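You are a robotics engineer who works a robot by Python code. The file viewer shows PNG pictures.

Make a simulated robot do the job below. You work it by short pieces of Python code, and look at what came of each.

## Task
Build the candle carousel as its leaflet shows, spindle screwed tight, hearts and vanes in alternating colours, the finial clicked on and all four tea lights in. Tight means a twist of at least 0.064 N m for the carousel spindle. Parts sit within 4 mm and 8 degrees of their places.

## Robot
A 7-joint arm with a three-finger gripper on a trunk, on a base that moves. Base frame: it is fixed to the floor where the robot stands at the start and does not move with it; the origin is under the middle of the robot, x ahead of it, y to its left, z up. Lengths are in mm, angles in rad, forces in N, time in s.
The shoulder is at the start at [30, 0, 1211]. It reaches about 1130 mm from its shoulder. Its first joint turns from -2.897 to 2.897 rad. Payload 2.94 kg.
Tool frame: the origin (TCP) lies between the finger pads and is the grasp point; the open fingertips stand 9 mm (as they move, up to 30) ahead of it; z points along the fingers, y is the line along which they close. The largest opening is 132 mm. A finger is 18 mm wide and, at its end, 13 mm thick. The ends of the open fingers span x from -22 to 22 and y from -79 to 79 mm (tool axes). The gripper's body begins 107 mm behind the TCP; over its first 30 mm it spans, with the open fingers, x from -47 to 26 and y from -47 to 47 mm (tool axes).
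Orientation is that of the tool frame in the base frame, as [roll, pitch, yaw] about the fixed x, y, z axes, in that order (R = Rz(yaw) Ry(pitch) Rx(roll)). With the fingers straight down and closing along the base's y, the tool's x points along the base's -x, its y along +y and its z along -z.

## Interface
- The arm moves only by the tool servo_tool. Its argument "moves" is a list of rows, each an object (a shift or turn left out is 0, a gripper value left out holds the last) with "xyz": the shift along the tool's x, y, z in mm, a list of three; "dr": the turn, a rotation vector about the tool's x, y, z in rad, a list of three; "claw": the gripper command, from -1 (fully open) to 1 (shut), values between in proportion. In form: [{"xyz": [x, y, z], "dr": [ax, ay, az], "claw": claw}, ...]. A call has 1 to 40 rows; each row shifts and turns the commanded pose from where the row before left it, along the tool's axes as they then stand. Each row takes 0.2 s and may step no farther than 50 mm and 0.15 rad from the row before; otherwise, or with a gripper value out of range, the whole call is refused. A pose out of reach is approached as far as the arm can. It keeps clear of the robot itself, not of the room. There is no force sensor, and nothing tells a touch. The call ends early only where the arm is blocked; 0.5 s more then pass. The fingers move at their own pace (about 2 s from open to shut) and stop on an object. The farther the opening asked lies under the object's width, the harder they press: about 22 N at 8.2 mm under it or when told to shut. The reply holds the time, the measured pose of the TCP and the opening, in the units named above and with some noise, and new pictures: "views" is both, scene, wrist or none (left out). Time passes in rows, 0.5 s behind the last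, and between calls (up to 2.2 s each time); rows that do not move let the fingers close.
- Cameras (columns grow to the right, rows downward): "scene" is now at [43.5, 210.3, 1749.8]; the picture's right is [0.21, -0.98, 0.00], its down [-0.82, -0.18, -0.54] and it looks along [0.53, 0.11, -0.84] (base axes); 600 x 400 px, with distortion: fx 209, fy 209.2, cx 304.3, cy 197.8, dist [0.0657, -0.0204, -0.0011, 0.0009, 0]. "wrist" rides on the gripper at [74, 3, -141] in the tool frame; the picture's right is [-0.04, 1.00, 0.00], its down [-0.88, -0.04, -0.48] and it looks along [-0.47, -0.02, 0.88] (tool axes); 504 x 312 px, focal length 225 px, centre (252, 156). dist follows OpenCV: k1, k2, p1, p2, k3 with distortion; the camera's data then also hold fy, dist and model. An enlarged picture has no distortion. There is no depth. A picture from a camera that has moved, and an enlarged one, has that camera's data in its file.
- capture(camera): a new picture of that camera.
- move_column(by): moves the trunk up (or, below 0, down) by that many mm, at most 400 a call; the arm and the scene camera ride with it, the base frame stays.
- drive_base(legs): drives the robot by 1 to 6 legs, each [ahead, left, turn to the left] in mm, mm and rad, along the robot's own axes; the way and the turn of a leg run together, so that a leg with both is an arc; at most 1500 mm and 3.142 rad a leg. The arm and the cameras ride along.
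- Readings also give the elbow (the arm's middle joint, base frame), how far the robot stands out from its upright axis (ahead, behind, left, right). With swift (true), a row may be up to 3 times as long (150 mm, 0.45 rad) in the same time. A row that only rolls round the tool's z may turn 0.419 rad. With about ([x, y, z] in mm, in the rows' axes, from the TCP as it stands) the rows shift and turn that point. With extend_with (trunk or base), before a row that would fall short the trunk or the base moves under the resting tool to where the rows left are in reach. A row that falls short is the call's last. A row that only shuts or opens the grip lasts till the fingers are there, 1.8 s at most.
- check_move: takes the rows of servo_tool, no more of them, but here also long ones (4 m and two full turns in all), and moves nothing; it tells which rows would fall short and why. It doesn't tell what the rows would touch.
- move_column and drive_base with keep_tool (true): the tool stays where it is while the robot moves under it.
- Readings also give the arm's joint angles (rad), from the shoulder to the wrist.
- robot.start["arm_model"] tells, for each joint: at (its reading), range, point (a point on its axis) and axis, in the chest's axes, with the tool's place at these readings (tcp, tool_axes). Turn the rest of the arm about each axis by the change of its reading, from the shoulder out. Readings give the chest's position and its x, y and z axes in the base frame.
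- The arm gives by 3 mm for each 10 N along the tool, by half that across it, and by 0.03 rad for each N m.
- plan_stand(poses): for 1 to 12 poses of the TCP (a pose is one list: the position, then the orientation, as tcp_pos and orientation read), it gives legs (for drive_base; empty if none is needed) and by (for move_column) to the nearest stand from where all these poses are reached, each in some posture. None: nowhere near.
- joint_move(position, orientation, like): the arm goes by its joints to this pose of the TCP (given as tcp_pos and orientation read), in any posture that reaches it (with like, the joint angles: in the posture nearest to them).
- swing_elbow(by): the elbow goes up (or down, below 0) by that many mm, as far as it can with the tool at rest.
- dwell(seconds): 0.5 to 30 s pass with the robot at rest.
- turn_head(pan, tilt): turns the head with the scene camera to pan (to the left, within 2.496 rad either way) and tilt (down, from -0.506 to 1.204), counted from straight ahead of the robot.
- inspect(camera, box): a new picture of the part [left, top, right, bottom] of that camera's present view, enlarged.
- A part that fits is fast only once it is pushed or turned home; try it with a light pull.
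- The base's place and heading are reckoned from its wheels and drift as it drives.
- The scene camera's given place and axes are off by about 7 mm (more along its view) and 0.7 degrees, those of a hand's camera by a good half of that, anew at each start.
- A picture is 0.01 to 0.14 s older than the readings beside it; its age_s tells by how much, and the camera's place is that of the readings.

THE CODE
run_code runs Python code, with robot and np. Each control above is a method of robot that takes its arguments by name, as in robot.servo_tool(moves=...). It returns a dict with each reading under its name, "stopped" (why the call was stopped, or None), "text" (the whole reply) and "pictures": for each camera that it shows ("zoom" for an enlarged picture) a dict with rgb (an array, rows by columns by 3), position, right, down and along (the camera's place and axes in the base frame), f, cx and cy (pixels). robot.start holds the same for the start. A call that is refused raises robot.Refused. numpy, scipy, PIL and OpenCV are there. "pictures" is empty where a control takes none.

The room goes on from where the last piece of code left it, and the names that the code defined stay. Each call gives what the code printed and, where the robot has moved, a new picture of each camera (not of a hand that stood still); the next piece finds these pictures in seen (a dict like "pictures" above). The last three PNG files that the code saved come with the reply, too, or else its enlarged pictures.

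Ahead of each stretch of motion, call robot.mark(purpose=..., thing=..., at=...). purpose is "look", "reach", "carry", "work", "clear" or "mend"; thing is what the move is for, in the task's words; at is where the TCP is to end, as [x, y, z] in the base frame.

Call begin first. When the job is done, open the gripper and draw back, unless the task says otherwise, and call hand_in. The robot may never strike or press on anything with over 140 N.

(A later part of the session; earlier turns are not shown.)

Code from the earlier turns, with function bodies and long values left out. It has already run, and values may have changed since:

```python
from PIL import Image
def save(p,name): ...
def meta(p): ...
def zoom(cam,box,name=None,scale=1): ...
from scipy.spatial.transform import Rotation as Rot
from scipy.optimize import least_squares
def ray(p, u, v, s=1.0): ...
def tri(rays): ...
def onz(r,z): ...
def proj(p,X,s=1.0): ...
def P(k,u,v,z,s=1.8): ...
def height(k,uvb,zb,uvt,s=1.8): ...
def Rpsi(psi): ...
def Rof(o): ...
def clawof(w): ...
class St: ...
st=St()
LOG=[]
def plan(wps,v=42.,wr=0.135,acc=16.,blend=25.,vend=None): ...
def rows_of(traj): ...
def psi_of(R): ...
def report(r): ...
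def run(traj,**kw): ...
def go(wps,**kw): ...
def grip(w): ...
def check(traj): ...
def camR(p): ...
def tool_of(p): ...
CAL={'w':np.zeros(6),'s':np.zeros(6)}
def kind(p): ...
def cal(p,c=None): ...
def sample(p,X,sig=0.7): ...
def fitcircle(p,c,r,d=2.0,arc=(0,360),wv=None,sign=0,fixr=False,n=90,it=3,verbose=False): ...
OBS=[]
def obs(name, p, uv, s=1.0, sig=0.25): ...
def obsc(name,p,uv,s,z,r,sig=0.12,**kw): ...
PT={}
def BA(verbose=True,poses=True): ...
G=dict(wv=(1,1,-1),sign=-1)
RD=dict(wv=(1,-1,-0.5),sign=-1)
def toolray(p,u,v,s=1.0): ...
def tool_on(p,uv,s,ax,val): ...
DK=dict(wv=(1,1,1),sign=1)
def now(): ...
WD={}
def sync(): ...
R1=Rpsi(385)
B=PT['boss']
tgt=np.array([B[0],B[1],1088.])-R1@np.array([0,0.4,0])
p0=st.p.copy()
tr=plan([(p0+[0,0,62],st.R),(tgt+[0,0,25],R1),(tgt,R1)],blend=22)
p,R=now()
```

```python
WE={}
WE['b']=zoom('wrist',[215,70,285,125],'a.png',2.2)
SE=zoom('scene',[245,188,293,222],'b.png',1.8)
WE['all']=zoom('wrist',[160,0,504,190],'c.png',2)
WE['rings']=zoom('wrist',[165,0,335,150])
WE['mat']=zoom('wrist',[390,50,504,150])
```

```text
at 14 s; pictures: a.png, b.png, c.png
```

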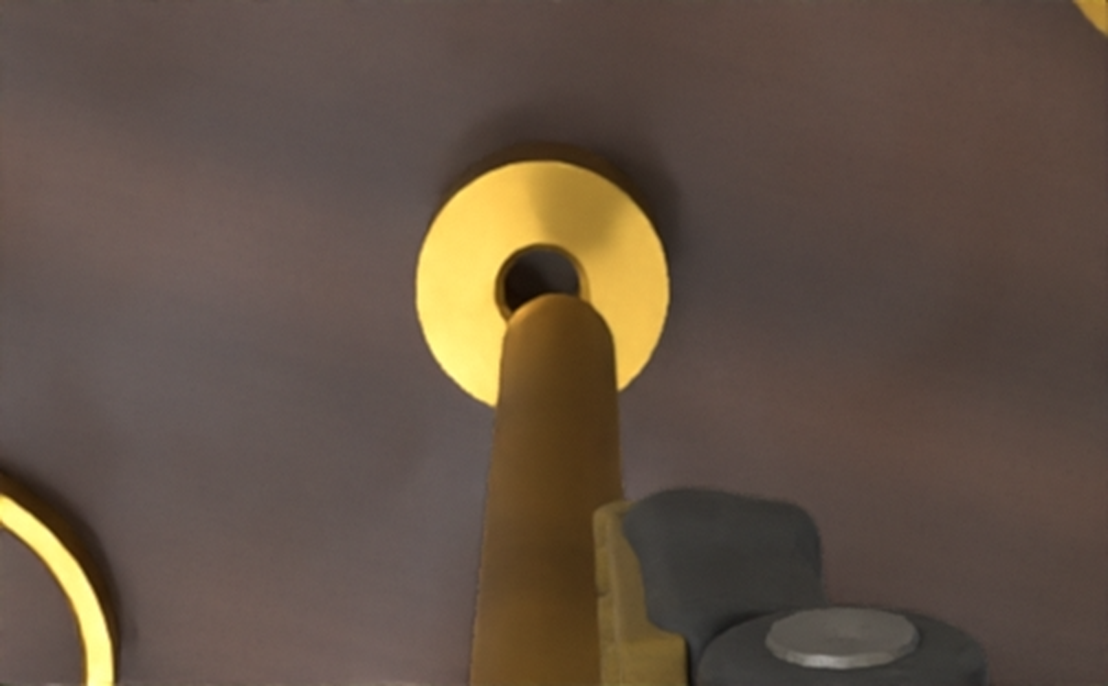

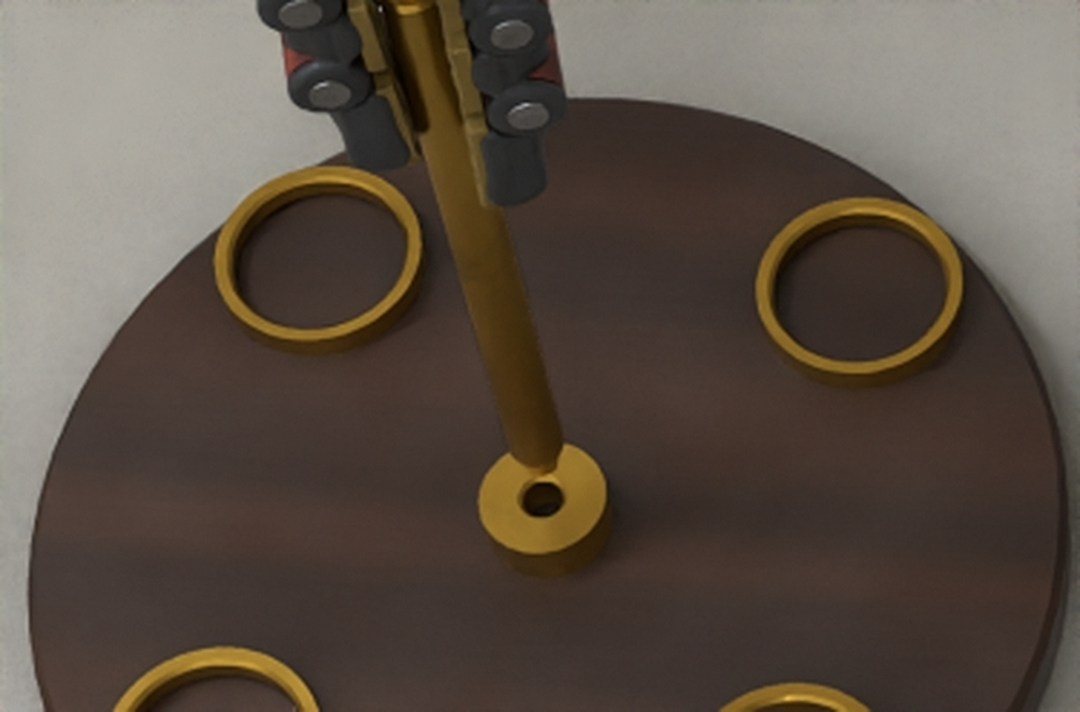

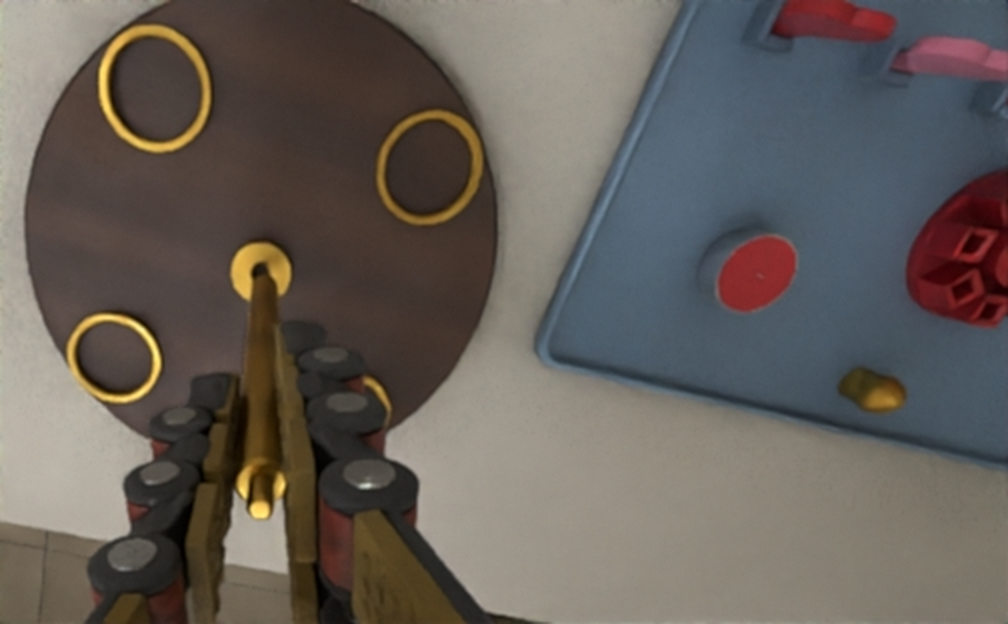

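```python
for k in ['rFL','rFR','rNL']:
    obsc(k,WE['rings'],PT[k],1,0,23.4,**G)
obsc('boss',WE['b'],PT['boss'],1,0,14,**G)
obsc('tNL',WE['mat'],PT['tNL'],1,0,18,**RD)
for k in ['rFL','rFR']: obsc(k,SE,PT[k],1,0,23.4,**G)
obsc('boss',SE,PT['boss'],1,0,14,**G)
BA(False)
for k in ['boss','rFL','rFR','rNL','rNR','tube','hub','tNL']: print(k,PT[k])
print('hole',fitcircle(WE['b'],PT['boss'],5,d=0.8,arc=(-70,120),wv=(1,1,0),sign=1),fitcircle(WE['b'],PT['boss'],4.2,d=0.6,arc=(0,120),wv=(1,1,0),sign=1))
X,e=tri([ray(cal(WE['b']),558,349,2.2),ray(cal(SE),537,443,1.8)]); print('rod end',X,e)
print('stub',tri([ray(cal(WE['b']),557,325,2.2),ray(cal(SE),541,459,1.8)]))
P_,R_=tool_of(WE['b']); print(R_.T@(X-P_))
print('tip',tool_on(WD['g'],(546,508),2.2,2,-27),tool_on(WD['g'],(548,452),2.2,2,-16.8))
z=zoom('scene',[260,200,278,214],'a.png',1.5); SE2=z
im=Image.fromarray(np.clip(np.asarray(z['rgb']).astype(float)*1.8,0,255).astype(np.uint8)).resize((900,594),Image.LANCZOS); im.save('a.png')
```

```text
rFL [510.56 523.67 907.65] r 23.56 res 0.07
rFR [527.94 400.3  906.5 ] r 23.60 res 0.08
rNL [387.79 506.27 907.77] r 23.52 res 0.09
boss [457.62 453.17 912.82] r 14.04 res 0.03
tNL [547.23 228.46 902.69] r 18.10 res 0.07
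rFL [510.86 523.72 907.65] r 23.39 res 0.06
rFR [528.92 401.18 906.5 ] r 23.43 res 0.07
boss [457.98 453.59 912.82] r 13.93 res 0.06
wrist [-1.12  0.28  5.    3.34  0.93  2.24] [1.07 1.21 1.15 0.54 1.5  2.7 ]
scene [  0.17   2.54   1.02   5.24   3.84 -12.37] [2.05 2.29 1.33 2.28 2.48 2.8 ] cost 10.08477169268105 68
boss [457.82 453.37 913.57]
rFL [510.65 523.66 908.34]
rFR [528.01 400.88 908.09]
rNL [387.91 506.34 908.11]
rNR [405.06 383.21 908.63]
tube [ 663.29   -8.08 1046.77]
hub [605.13 120.57 909.2 ]
tNL [547.29 229.2  903.71]
hole (array([457.86, 453.37, 913.57]), np.float64(5.226325249614216), np.float64(0.03343907170669702)) (array([457.8 , 453.31, 913.57]), np.float64(5.28558160125771), np.float64(0.022450258915249766))
rod end [458.25 451.34 937.6 ] [0.07, 0.07]
stub (array([458.7 , 451.7 , 929.64]), [0.06, 0.06])
[  0.13   0.52 151.85]
tip [ -0.12   0.17 -27.  ] [  0.6    0.31 -16.8 ]
at 14 s; pictures: a.png
```

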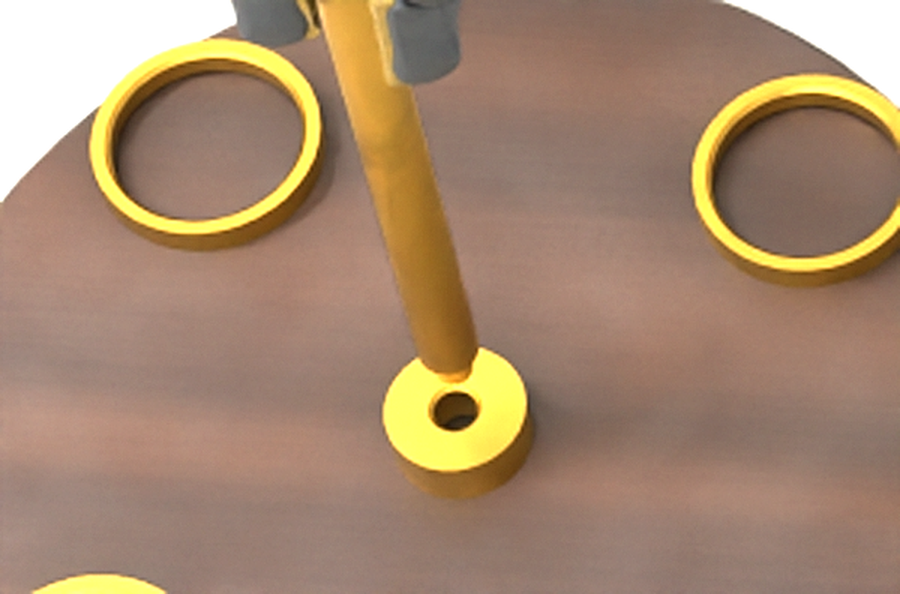

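```python
p,R=sync()
B=PT['boss']; rod_t=np.array([0.1,0.5,151.85])
tgt=np.array([B[0],B[1],B[2]+8-2.5])-st.R@rod_t
print(tgt)
r=go([(tgt+[0,0,8],None),(tgt,None)],v=6,acc=4,blend=2)
p,R=now(); print(p,p-st.p,np.degrees(Rot.from_matrix(R@st.R.T).as_rotvec()), p+R@rod_t)
a=zoom('wrist',[215,70,285,125],'a.png',2.2); b=zoom('scene',[245,188,293,222],'b.png',1.8)
```

```text
[ 457.52  453.78 1070.92]
t 15.6 tcp [ 458.5  456.7 1071.7] err [0.98 2.92 0.78] rot err(deg) [0.06 0.09 0.15] psi 25.2 w 9.9 J [-0.81  0.31  0.48  1.39  0.    0.95 -2.77] stopped None
[ 458.43  454.97 1070.72] [ 0.91  1.19 -0.2 ] [0.06 0.12 0.13] [458.4  454.71 918.87]
at 16 s; pictures: scene, wrist, a.png, b.png
```

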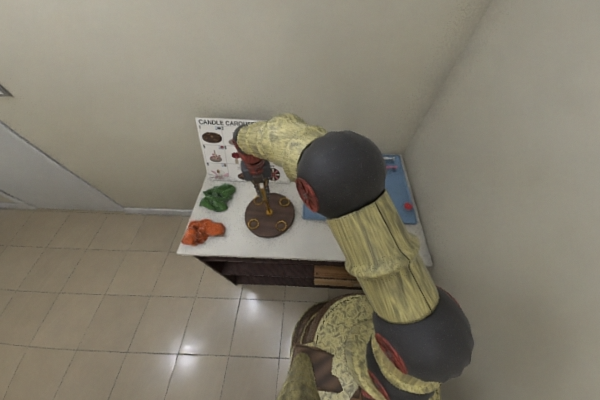

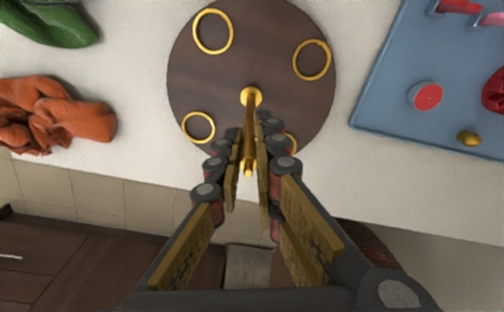

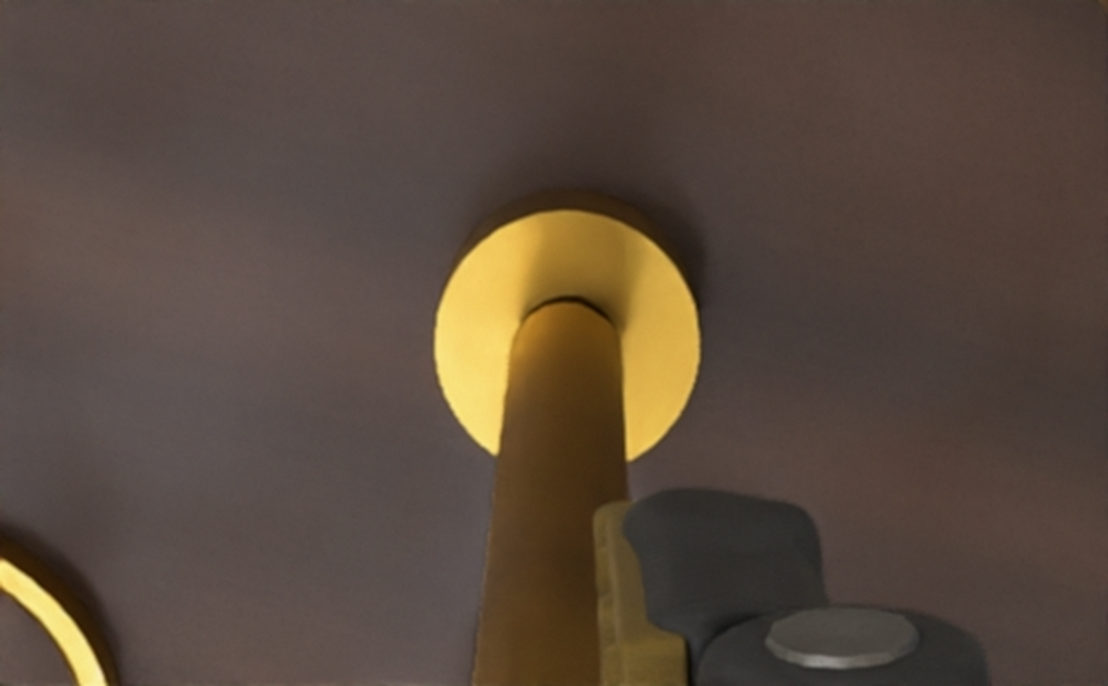

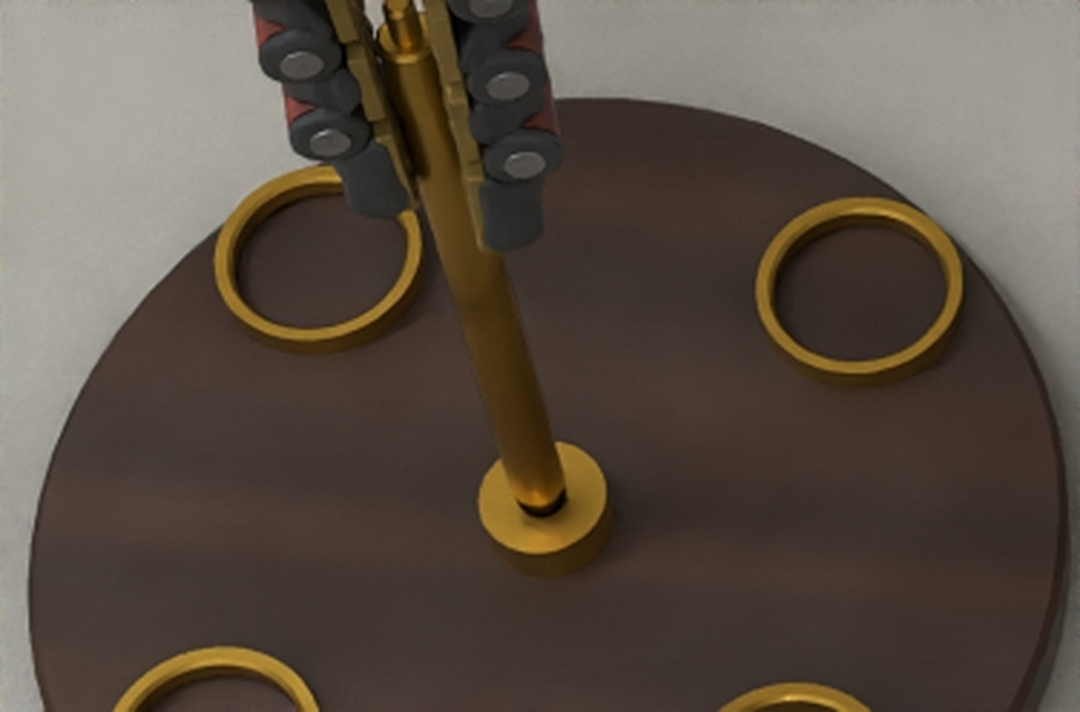

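```python
ttc=np.array([74.35,2.6,-140.9]); rod_t=np.array([-0.05,0.9,151.85])
p,R=sync(); print(p)
robot.mark(purpose='work',thing='spindle',at=[B[0],B[1],1066])
tgt=np.array([B[0],B[1],B[2]+2.3])-R@rod_t
print(tgt)
r=go([(tgt,None)],v=2,acc=2)
def state():
    p,R=now(); print('now',p,'err',p-st.p,'rot',np.degrees(Rot.from_matrix(R@st.R.T).as_rotvec())); return p,R
p,R=state(); print(p+R@rod_t)
a=zoom('wrist',[215,70,285,125],'a.png',2.2); b=zoom('scene',[245,188,293,222],'b.png',1.8)
```

```text
[ 458.38  455.42 1070.72]
[ 457.81  454.05 1067.72]
t 16.3 tcp [ 458.2  455.8 1070.1] err [0.39 1.75 2.38] rot err(deg) [-0.08  0.09  0.04] psi 25.0 w 9.9 J [-0.82  0.31  0.48  1.4   0.    0.94 -2.77] stopped None
now [ 457.29  452.95 1069.12] err [-0.53 -1.11  1.41] rot [-0.07  0.08  0.11]
[457.42 451.94 917.27]
at 16 s; pictures: scene, wrist, a.png, b.png
```

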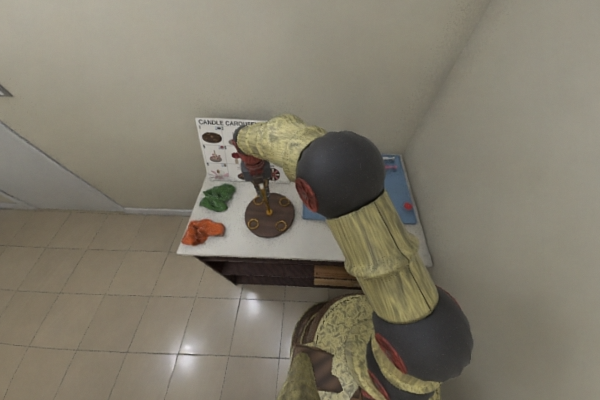

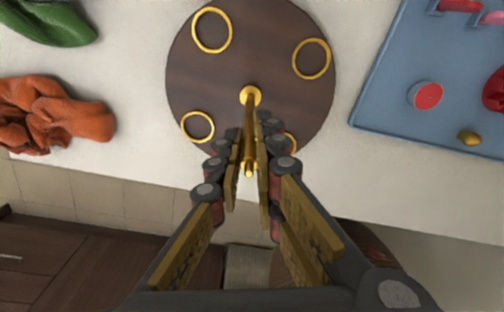

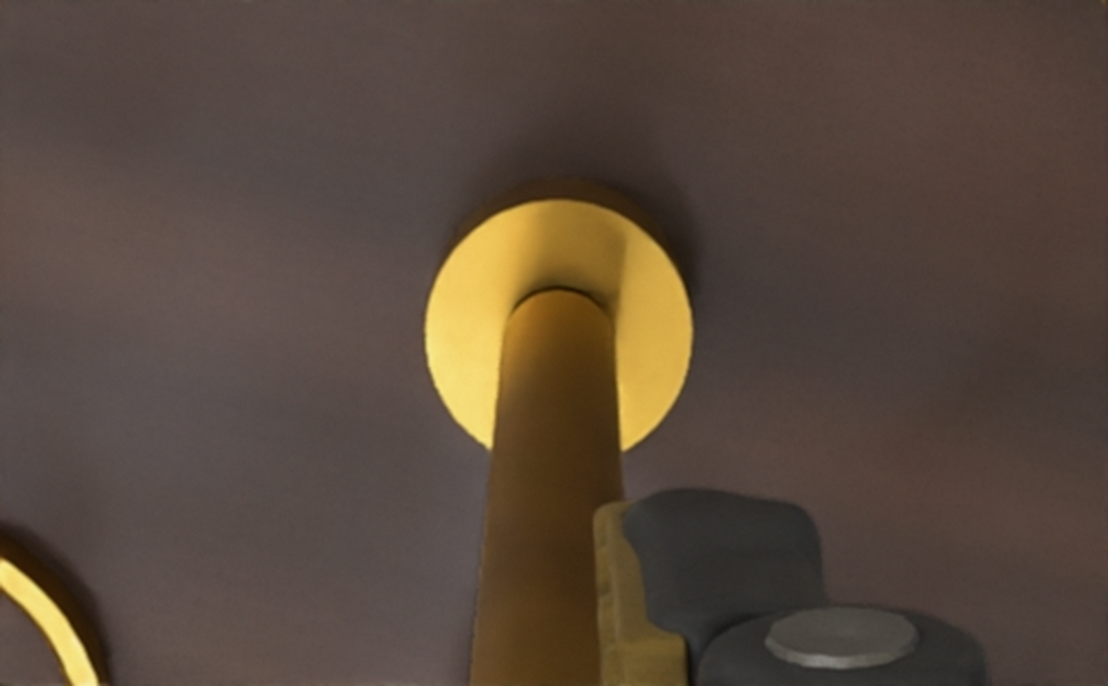

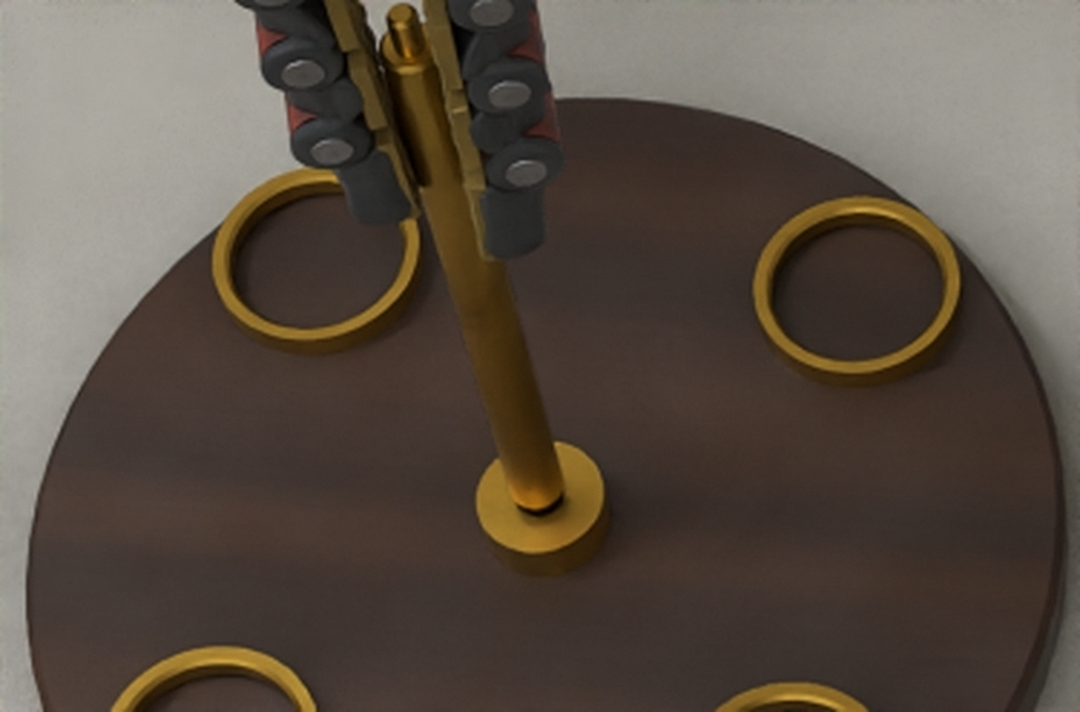

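```python
w=zoom('wrist',[165,0,335,150])
for k in ['rFL','rFR','rNL']:
    c,r_,res=fitcircle(w,PT[k],23.5,d=3,**G); print(k,c-PT[k],r_,res)
c,r_,res=fitcircle(a,PT['boss'],14,d=3,**G); print(c-PT['boss'],r_,res)
for k in ['rFL','rFR']:
    c,r_,res=fitcircle(b,PT[k],23.5,d=3,**G); print(k,c-PT[k],r_,res)
print(meta(w)); print(meta(seen['wrist']))
print(st.last['text'])
```

```text
rFL [-0.26 -1.53  0.  ] 23.403606970644113 0.08339559461069435
rFR [-0.27 -1.16  0.  ] 23.45317940287553 0.05734305835229847
rNL [ 0.05 -1.57  0.  ] 23.460093679064453 0.09556950725427704
[-0.05 -1.32  0.  ] 13.952008477514577 0.01395934166187196
rFL [-0.08 -0.06  0.  ] 23.39176947620365 0.06027514531451139
rFR [0.06 0.05 0.  ] 23.387479341766205 0.05581161841925919
{'position': array([ 525.9,  482.3, 1209.9]), 'right': array([ 0.39, -0.92,  0.  ]), 'down': array([-0.81, -0.34,  0.48]), 'along': array([-0.44, -0.18, -0.88]), 'f': 468.8, 'cx': 256.2, 'cy': 324.5, 'age_s': 0.032}
{'position': array([ 525.9,  482.3, 1209.9]), 'right': array([ 0.39, -0.92,  0.  ]), 'down': array([-0.81, -0.34,  0.48]), 'along': array([-0.44, -0.18, -0.88]), 'f': 225.4, 'cx': 252.0, 'cy': 156.0, 'age_s': 0.032}
time_s: 16.3
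tcp_pos: [458.2, 455.8, 1070.1]
orientation: [3.141, 0.002, 0.437]
gripper_width: 9.9
joint angles: [-0.817, 0.314, 0.485, 1.395, 0.0, 0.944, -2.765]
elbow: [209.3, 187.3, 1548.5]
joints allow a turn about the tool's z of: [5.76, -0.175]
trunk travel left (down, up): [-274.0, 266.0]
robot x, y, heading: [-1.8, -0.7, 0.002]
stands out: [550.0, 270.0, 520.0, 270.0]
chest position: [4.1, 4.3, 1210.2]
chest axes: [[1.0, -0.0001, -0.0035], [0.0001, 1.0, -0.0037], [0.0035, 0.0037, 1.0]]
head pan, tilt: [0.209, 1.002]
at 16 s; pictures: 069_zoom.png
```

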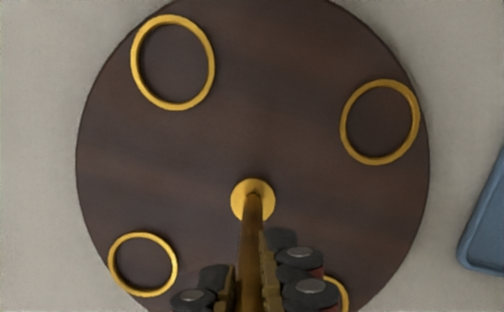

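```python
def roll(total,about=(0,0,0),step=0.4,dz=0.,w=None):
    n=int(np.ceil(abs(total)/step)); a=np.array(about,float); rows=[]
    for i in range(n):
        row={'dr':[0,0,float(total/n)]}
        if dz: row['xyz']=[0,0,float(dz/n)]
        rows.append(row)
    if w is not None: rows[0]['claw']=clawof(w)
    kw={'about':[float(x) for x in a]} if np.any(a) else {}
    r=robot.servo_tool(moves=rows,**kw)
    A=st.p+st.R@a+st.R[:,2]*dz; st.R=st.R@Rot.from_rotvec([0,0,total]).as_matrix(); st.p=A-st.R@a
    if w is not None: st.w=w
    st.last=r; LOG.append((st.p.copy(),st.R.copy(),{k:v for k,v in r.items() if k!='pictures'})); report(r)
    return r
SG=b
r=roll(3.2,about=(0,0.9,0))
p,R=state()
a=zoom('wrist',[165,0,335,150],'a.png',2.2); b=zoom('scene',[245,188,293,222],'b.png',1.8)
```

```text
t 18.4 tcp [ 458.2  454.  1070. ] err [-0.33  1.6   2.28] rot err(deg) [-0.05  0.23  0.04] psi 201.7 w 9.9 J [-0.81  0.32  0.48  1.4   0.    0.94  0.43] stopped None
now [ 459.31  452.99 1068.65] err [0.78 0.59 0.93] rot [-0.05  0.1  -0.  ]
at 18 s; pictures: scene, wrist, a.png, b.png
```

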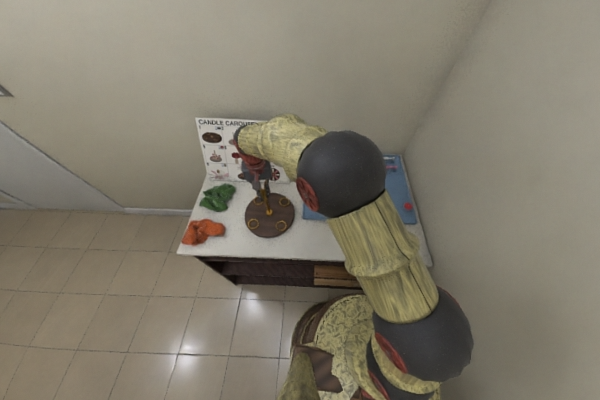

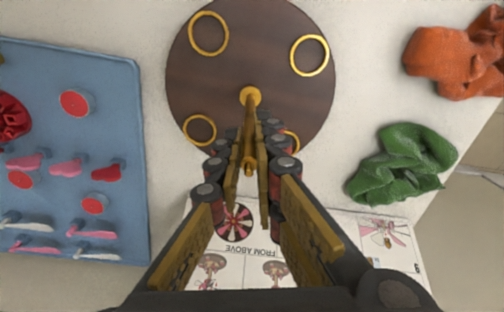

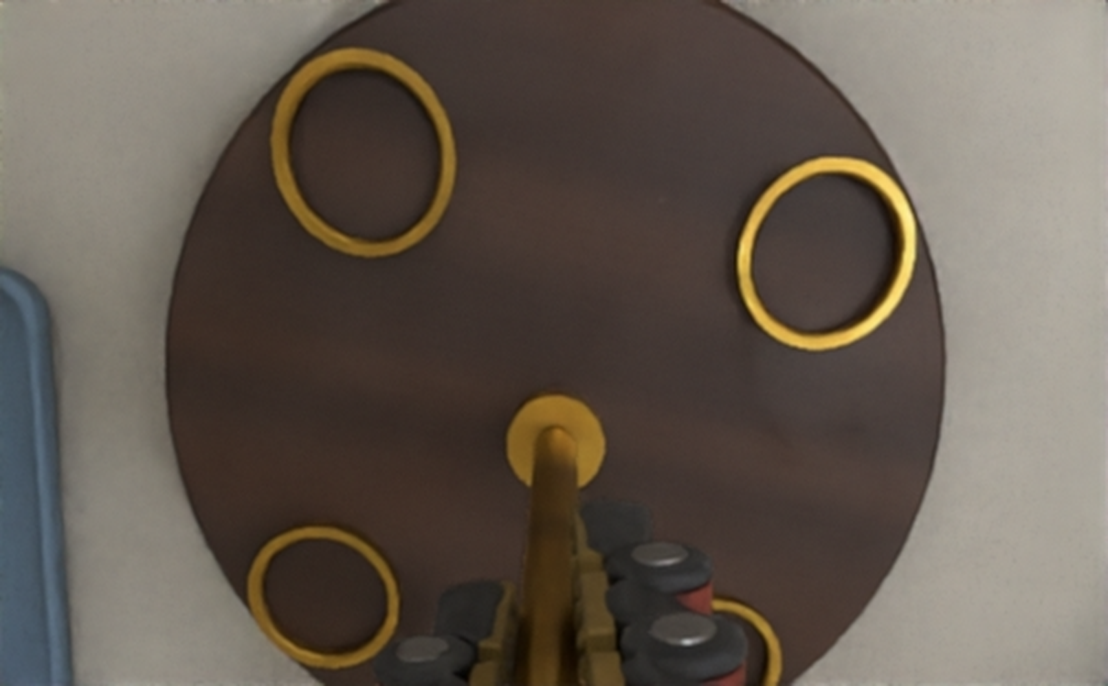

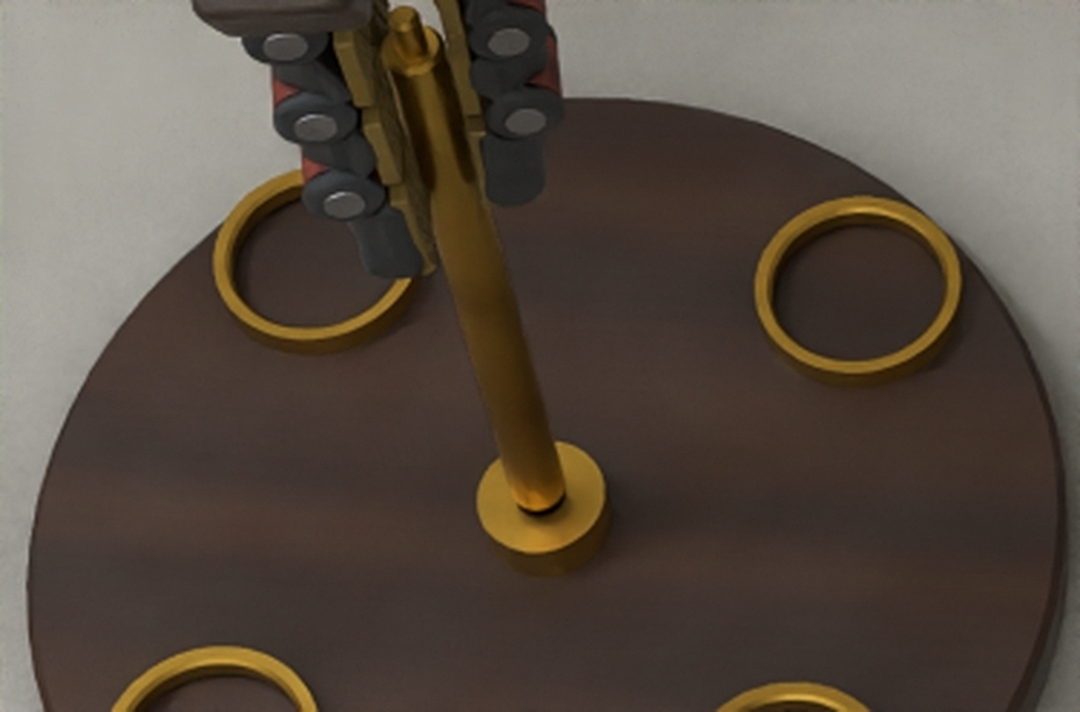

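```python
WG=a; SH=b
WG2=zoom('wrist',[0,70,160,270])
for k in ['rFR','rNR','rNL']: obsc(k,WG,PT[k],1,0,23.4,d=3,**G)
obsc('boss',WG,PT['boss'],1,0,14,d=3,**G)
for k in ['tNL','tFL']: obsc(k,WG2,PT[k],1,0,18,d=3,**RD)
r=roll(2.4,about=(0,0.9,0))
p,R=state()
a=zoom('wrist',[165,0,335,150],'a.png',2.2); b=zoom('scene',[245,188,293,222],'b.png',1.8)
print(r['text'])
```

```text
rFR [528.73 400.85 908.09] r 23.42 res 0.12
rNR [406.14 383.77 908.63] r 23.38 res 0.06
rNL [389.01 506.22 908.11] r 23.52 res 0.06
boss [458.76 453.49 913.57] r 13.95 res 0.09
tNL [547.64 230.05 903.71] r 17.84 res 0.13
tFL [729.16 254.61 903.2 ] r 17.94 res 0.22
t 19.9 tcp [ 457.7  455.3 1070. ] err [0.32 1.67 2.28] rot err(deg) [ 0.27 -0.23 -0.14] psi 64.0 w 9.9 J [-0.81  0.31  0.48  1.41  0.    0.93  2.84] stopped None
now [ 456.6   453.26 1068.68] err [-0.78 -0.37  0.96] rot [ 0.28 -0.18 -0.24]
time_s: 19.9
tcp_pos: [457.7, 455.3, 1070.0]
orientation: [3.14, -0.006, 1.117]
gripper_width: 9.9
joint angles: [-0.815, 0.309, 0.485, 1.405, 0.0, 0.93, 2.84]
elbow: [206.4, 183.6, 1550.7]
joints allow a turn about the tool's z of: [0.175, -5.76]
trunk travel left (down, up): [-274.0, 266.0]
robot x, y, heading: [-1.8, -0.7, 0.002]
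stands out: [521.0, 270.0, 543.0, 270.0]
chest position: [3.6, 5.4, 1209.7]
chest axes: [[1.0, 0.0, -0.0036], [0.0, 1.0, -0.0042], [0.0036, 0.0042, 1.0]]
head pan, tilt: [0.209, 1.002]
at 20 s; pictures: scene, wrist, a.png, b.png
```

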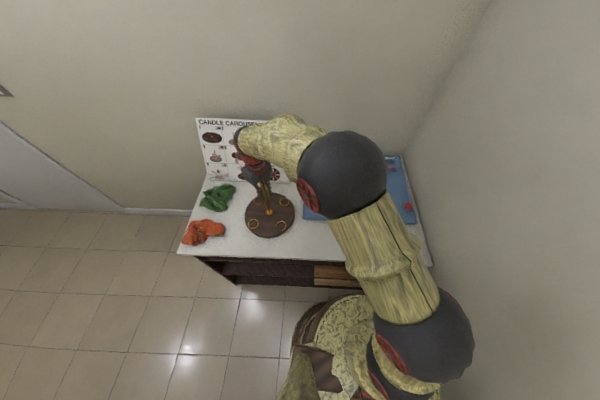

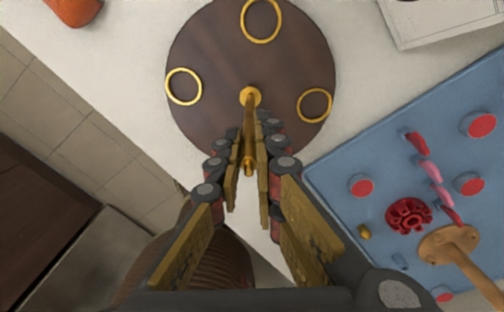

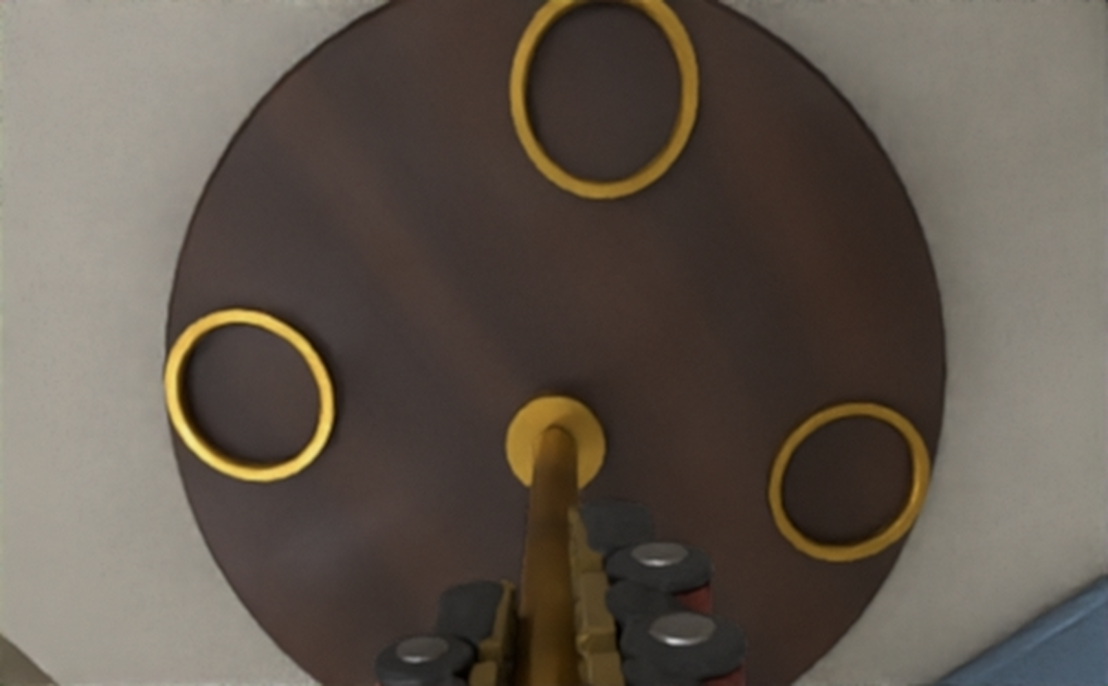

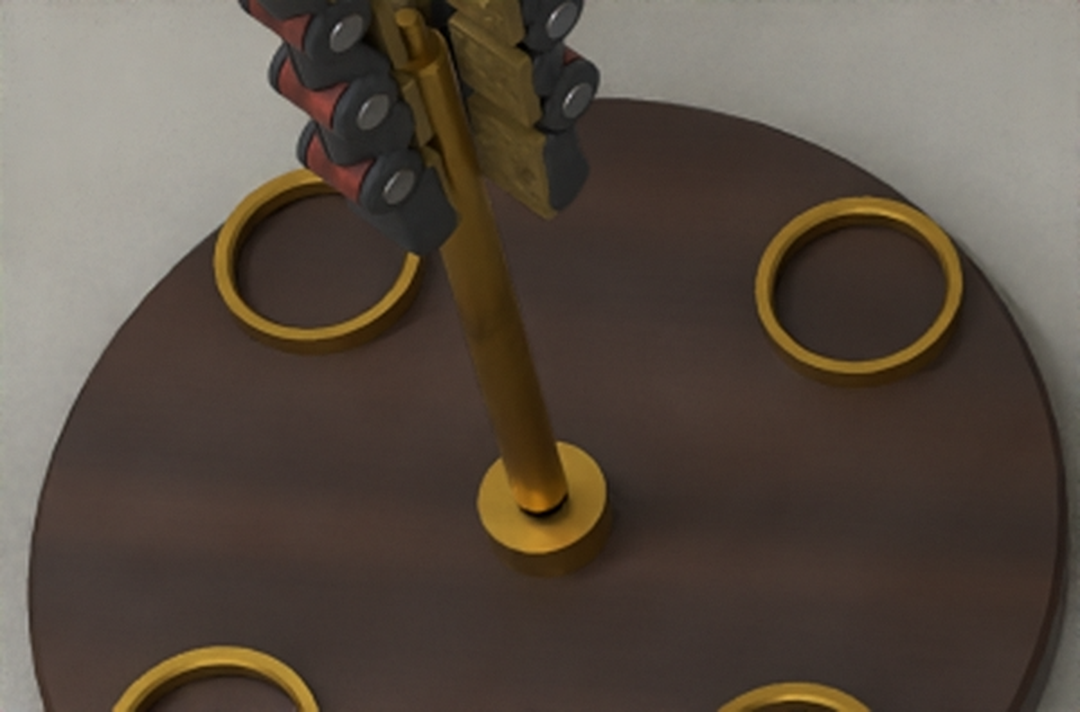

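```python
def BA(verbose=True):
    names=sorted({o[0] for o in OBS}); names=[n for n in names if len({tuple(o[1]['position']) for o in OBS if o[0]==n})>1]
    O=[o for o in OBS if o[0] in names]
    keys=sorted({tuple(o[1]['position']) for o in O})
    X0=[tri([ray(cal(o[1]),*o[2]) for o in O if o[0]==n])[0] for n in names]
    x0=np.r_[CAL['w'],CAL['s'],np.ravel(X0),np.zeros(6*len(keys))]; N=12+3*len(names)
    pri=np.array([[.3,.3,.3,.3,.3,.3] if k[2]>1560 else [1.0,1.0,1.0,.7,.7,.7] for k in keys])
    def f(x,det=False):
        cs={'w':x[:6],'s':x[6:12]}; out=[]; cams={}
        for n,p,uv,sg in O:
            k=tuple(p['position']); j=keys.index(k)
            if k not in cams: cams[k]=cal(p,cs[kind(p)]+x[N+6*j:N+6*j+6])
            q=dict(cams[k]); q.update(f=p['f'],cx=p['cx'],cy=p['cy'])
            i=names.index(n); out.append((proj(q,x[12+3*i:15+3*i])-uv)/sg*2)
        if det: return out
        return np.r_[np.ravel(out),x[:3]/5,x[3:6]/3,x[6:9]/9,x[9:12]/6,(x[N:].reshape(-1,6)/pri).ravel()]
    s=least_squares(f,x0,loss='soft_l1',f_scale=2.)
    CAL['w']=s.x[:6].copy();CAL['s']=s.x[6:12].copy()
    C=np.linalg.inv(s.jac.T@s.jac); sd=np.sqrt(np.diag(C))
    print('wrist',CAL['w'],sd[:6]);print('scene',CAL['s'],sd[6:12],'cost',s.cost,len(O))
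    d=f(s.x,True)
    for i,n in enumerate(names):
        PT[n]=s.x[12+3*i:15+3*i].copy()
        if verbose: print(n,PT[n],sd[12+3*i:15+3*i],[round(float(np.linalg.norm(e)),1) for e,o in zip(d,O) if o[0]==n])
    if verbose:
        for j,k in enumerate(keys): print(np.array(k),s.x[N+6*j:N+6*j+6])
WH=a; SI=b
WH2=zoom('wrist',[335,95,504,260])
for k in ['rFL','rFR','rNL']: obsc(k,WH,PT[k],1,0,23.4,d=3,**G)
obsc('boss',WH,PT['boss'],1,0,14,d=3,**G)
for k in ['tNL','tFL','tM']: obsc(k,WH2,PT[k],1,0,18,d=3,**RD)
obsc('hub',WH2,PT['hub'],1,0,10.3,d=2,wv=(1,0,0),sign=1)
for k in ['rFL','rFR','rNL']: obsc(k,w,PT[k],1,0,23.4,d=3,**G)
obsc('boss',w,PT['boss'],1,0,14,d=3,**G)
BA()
LM={'rFL':(23.45,G),'rFR':(23.45,G),'rNL':(23.45,G),'rNR':(23.45,G),'boss':(14,G)}
def resect(p,names,show=True):
    uv=[];X=[]
    for k in names:
        c,r_,res=fitcircle(p,PT[k],LM[k][0],d=3,**LM[k][1]); uv.append(proj(cal(p),c)); X.append(PT[k])
    uv=np.array(uv);X=np.array(X); sg=0.05*p['f']/225
    f=lambda x:np.r_[((proj(cal(p,CAL['w']+x),X)-uv)/sg).ravel(),x[:3]/1.0,x[3:]/0.8]
    s=least_squares(f,np.zeros(6)); q=cal(p,s.x); P_,R_=tool_of(q)
    if show: print('resect',P_,'vs given',P_-tool_of(p)[0],'res',np.abs(s.fun[:-6]).max().round(1))
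    return q
resect(WE['rings'],['rFL','rFR','rNL','boss']);resect(w,['rFL','rFR','rNL','boss']);resect(WG,['rFR','rNR','rNL','boss']);resect(WH,['rFL','rFR','rNL','boss']);
```

```text
rFL [510.19 523.42 908.34] r 23.44 res 0.07
rFR [527.48 400.73 908.09] r 23.50 res 0.10
rNL [387.46 506.13 908.11] r 23.57 res 0.07
boss [457.48 453.51 913.57] r 14.01 res 0.10
tNL [546.92 229.87 903.71] r 17.94 res 0.16
tFL [728.48 254.57 903.2 ] r 18.03 res 0.15
tM [707.89 143.66 903.49] r 18.07 res 0.21
hub [604.21 119.97 909.2 ] r 9.95 res 0.28
rFL [510.4  522.14 908.34] r 23.40 res 0.08
rFR [527.74 399.72 908.09] r 23.45 res 0.06
rNL [387.96 504.76 908.11] r 23.46 res 0.10
boss [457.92 452.31 913.57] r 14.01 res 0.07
wrist [-0.75 -0.33  4.76  3.47  0.5   1.88] [0.74 0.92 1.46 0.46 1.48 2.64]
scene [ -0.23   2.55   1.27   5.71   3.74 -13.18] [1.27 1.54 1.42 1.48 1.99 2.77] cost 31.953359634981425 86
boss [458.06 453.34 912.52] [0.35 0.36 3.06] [0.1, 0.3, 0.1, 2.1, 0.2, 0.3, 0.7, 1.0]
fin [524.74 123.67 913.43] [1.2  0.73 3.18] [1.5, 0.9]
hold [565.35   1.5  913.09] [0.71 0.68 3.1 ] [2.6, 0.6, 0.6]
hub [605.05 119.72 909.1 ] [0.54 0.53 3.06] [0.8, 0.5, 0.3]
rFL [510.96 523.63 907.39] [0.44 0.46 3.07] [0.1, 0.5, 0.1, 1.3, 0.3, 0.7, 0.1]
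rFR [528.36 400.54 907.17] [0.36 0.36 3.06] [0.6, 3.2, 0.6, 0.3, 0.6, 1.1, 0.3]
rNL [387.88 506.24 907.31] [0.41 0.42 3.06] [0.2, 0.9, 0.3, 1.2, 0.5, 0.4, 0.6]
rNR [405.24 383.1  907.37] [0.32 0.32 3.05] [0.2, 1.3, 0.2, 0.4, 0.5]
spsh [ 565.08    2.05 1063.3 ] [0.64 0.62 3.02] [0.8, 0.7, 0.3]
sptip [ 565.24    2.44 1073.5 ] [0.64 0.62 3.02] [0.7, 0.4, 0.4]
tFL [729.82 253.97 902.61] [0.59 0.58 3.06] [0.9, 0.1, 0.8, 0.7, 0.3]
tM [709.37 142.43 902.61] [0.66 0.64 3.07] [0.6, 0.2, 0.1]
tNL [547.86 228.54 902.44] [0.4  0.4  3.06] [0.6, 0.8, 0.4, 0.6, 0.3, 0.7]
tR [ 627.87 -171.23  902.92] [1.08 1.07 3.13] [0.2, 0.1]
tube [ 662.99   -8.69 1046.75] [0.73 0.69 3.02] [0.8, 0.1, 0.1, 0.0]
vB0 [856.5  233.93 919.36] [2.02 0.8  3.37] [0.5, 0.4]
vB1 [876.05 120.79 918.77] [1.86 0.92 3.3 ] [0.3, 0.2]
vB2 [894.18   7.73 918.91] [1.53 0.96 3.28] [0.2, 0.1]
vB3 [ 912.85 -105.45  918.93] [2.5  1.14 3.72] [0.5, 0.2]
vF0 [794.17 224.27 921.08] [1.94 0.72 3.41] [0.9, 0.8]
vF1 [814.51 110.8  918.93] [0.9  0.78 3.09] [1.0, 0.8, 0.5]
vF2 [833.58  -2.27 918.72] [1.34 0.89 3.27] [0.5, 0.2]
vF3 [ 851.58 -115.49  919.47] [1.29 1.05 3.14] [0.4, 0.2, 0.5]
[ -20.4  375.8 1267.5] [-0.26 -0.13  0.86 -0.13 -0.22  0.05]
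[  43.5  210.3 1749.8] [-0.01  0.01 -0.01  0.02  0.02 -0.01]
[  49.2  213.  1749.3] [ 0.   -0.01  0.01 -0.01 -0.01 -0.01]
[ 294.7  265.2 1283.7] [ 0.1  -0.25  0.61 -0.09  0.45  0.27]
[ 389.5  428.1 1209.7] [ 0.18  0.48 -1.18  0.13 -0.1  -0.63]
[ 491.2  518.2 1210. ] [-0.44  0.59  0.33  0.43  0.09 -0.06]
[ 525.9  482.3 1209.9] [ 0.14 -0.57  0.12 -0.69  0.02 -0.77]
[ 526.3  480.9 1230.4] [-0.44  0.24 -0.69  0.28  0.06  0.38]
[ 541.6  -69.4 1273.6] [ 0.58 -0.36 -0.04  0.22  0.06  0.84]
[ 545.4  -67.7 1187.6] [ 0.11 -0.01  0.06 -0.03 -0.32  0.01]
resect [ 457.74  451.43 1089.36] vs given [-0.13 -0.52 -0.09] res 1.2
resect [ 457.32  453.82 1069.82] vs given [0.03 0.87 0.7 ] res 1.1
resect [ 458.9   453.   1069.13] vs given [-0.4   0.01  0.48] res 0.7
resect [ 457.05  452.81 1068.73] vs given [ 0.45 -0.44  0.05] res 1.0
at 20 s; pictures: 081_zoom.png
```

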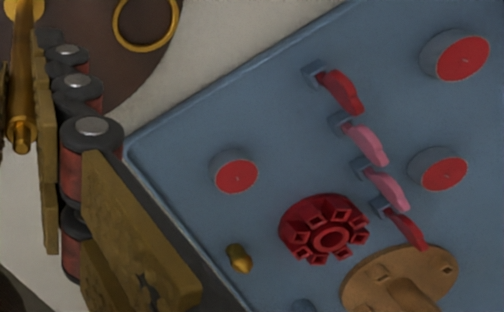

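```python
def gripw(w):
    r=robot.servo_tool(moves=[{'claw':clawof(w)}]); st.w=w; st.last=r; report(r); return r
def stroke_rows(total,step=0.41):
    n=int(np.ceil(abs(total)/step)); return [{'dr':[0,0,float(total/n)]} for i in range(n)]
def send(rows,about=None):
    kw={} if about is None else {'about':[float(x) for x in about]}
    r=robot.servo_tool(moves=rows,**kw); a=np.zeros(3) if about is None else np.array(about,float)
    for row in rows:
        A=st.p+st.R@a+st.R@np.array(row.get('xyz',[0,0,0]),float); st.R=st.R@Rot.from_rotvec(row.get('dr',[0,0,0])).as_matrix(); st.p=A-st.R@a
        if 'claw' in row: st.w=(1-row['claw'])*66
    st.last=r; LOG.append((st.p.copy(),st.R.copy(),{k:v for k,v in r.items() if k!='pictures'})); report(r)
    if r['stopped']: print(r['text'])
    return r
AB=(0,0.9,0)
r=send([{'claw':clawof(22)}]+stroke_rows(-5.6),AB)
a=zoom('wrist',[190,70,310,190],'a.png',2.2); b=zoom('scene',[245,188,293,222],'b.png',1.8)
```

```text
t 23.8 tcp [ 458.2  453.  1066.7] err [ 0.39 -1.05 -1.02] rot err(deg) [0.01 0.19 0.5 ] psi 25.5 w 22.2 J [-0.81  0.32  0.48  1.4   0.    0.94 -2.78] stopped None
at 24 s; pictures: scene, wrist, a.png, b.png
```

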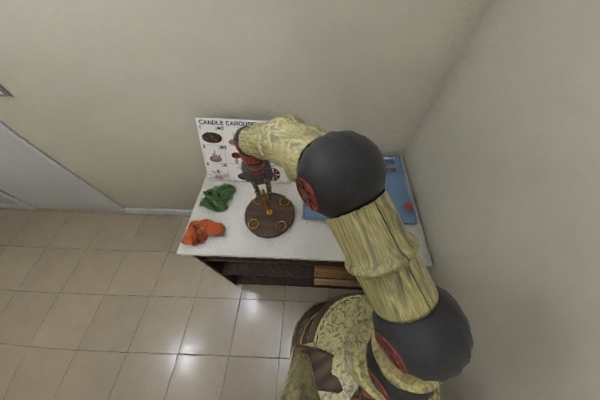

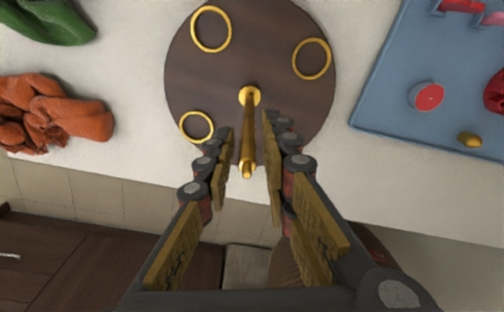

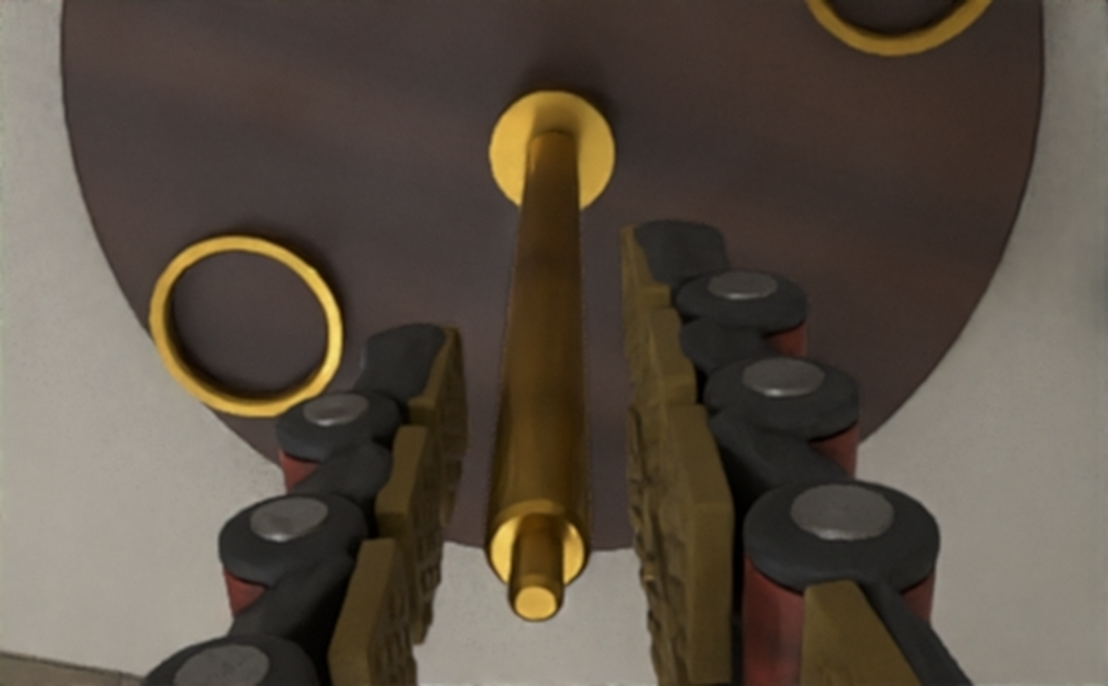

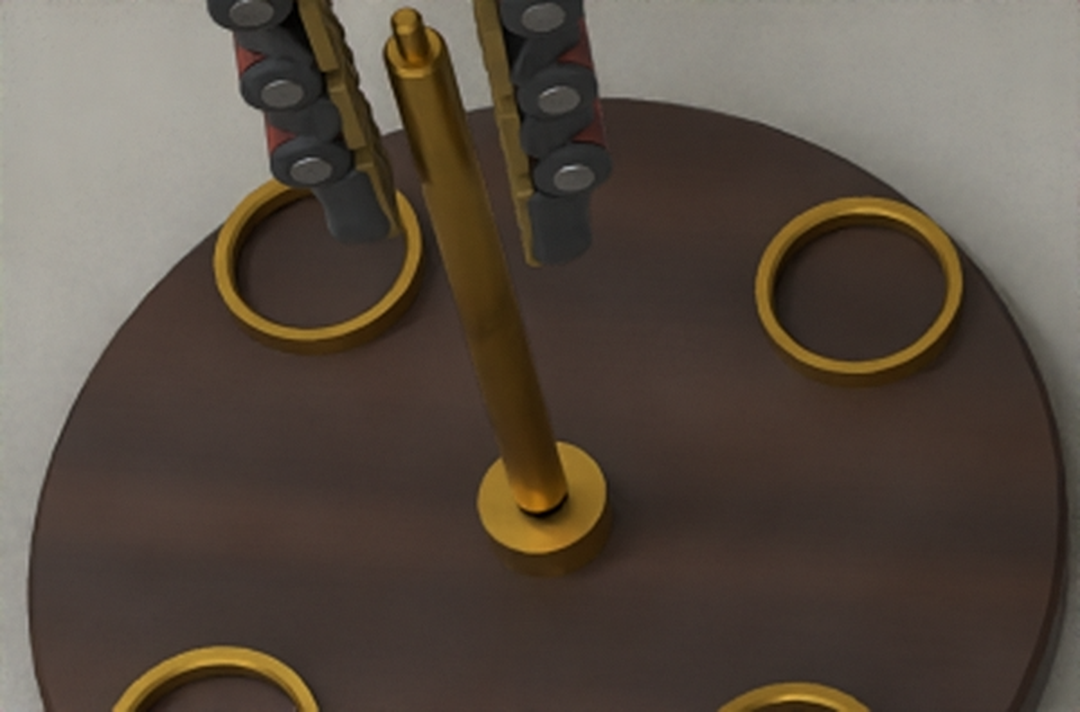

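```python
q=resect(zoom('wrist',[165,0,335,150]),['rFL','rFR','rNL','boss'])
def withcam(p,q):
    d=dict(p); d.update({k:q[k] for k in('position','right','down','along')}); return d
print('tip',tri([ray(withcam(a,q),536,602,2.2),ray(cal(b),405,17,1.8)]))
print('cmd',st.p)
r=send([{'claw':1.0}]+stroke_rows(5.6),AB)
a=zoom('wrist',[165,0,335,150],'a.png',2.2); b=zoom('scene',[245,188,293,222],'b.png',1.8)
q=resect(a,['rFL','rFR','rNL','boss'])
```

```text
resect [ 457.73  452.46 1067.18] vs given [ 0.32  0.71 -1.05] res 0.7
tip (array([ 457.91,  454.86, 1095.78]), [1.53, 1.53])
cmd [ 457.81  454.05 1067.72]
t 28.1 tcp [ 457.6  454.2 1065.6] err [ 0.22  0.57 -2.12] rot err(deg) [ 0.06  0.13 -0.09] psi 64.1 w 10.3 J [-0.81  0.31  0.48  1.41  0.    0.93  2.83] stopped None
resect [ 457.03  452.84 1065.75] vs given [ 0.18 -0.23 -0.27] res 1.0
at 28 s; pictures: scene, wrist, a.png, b.png
```

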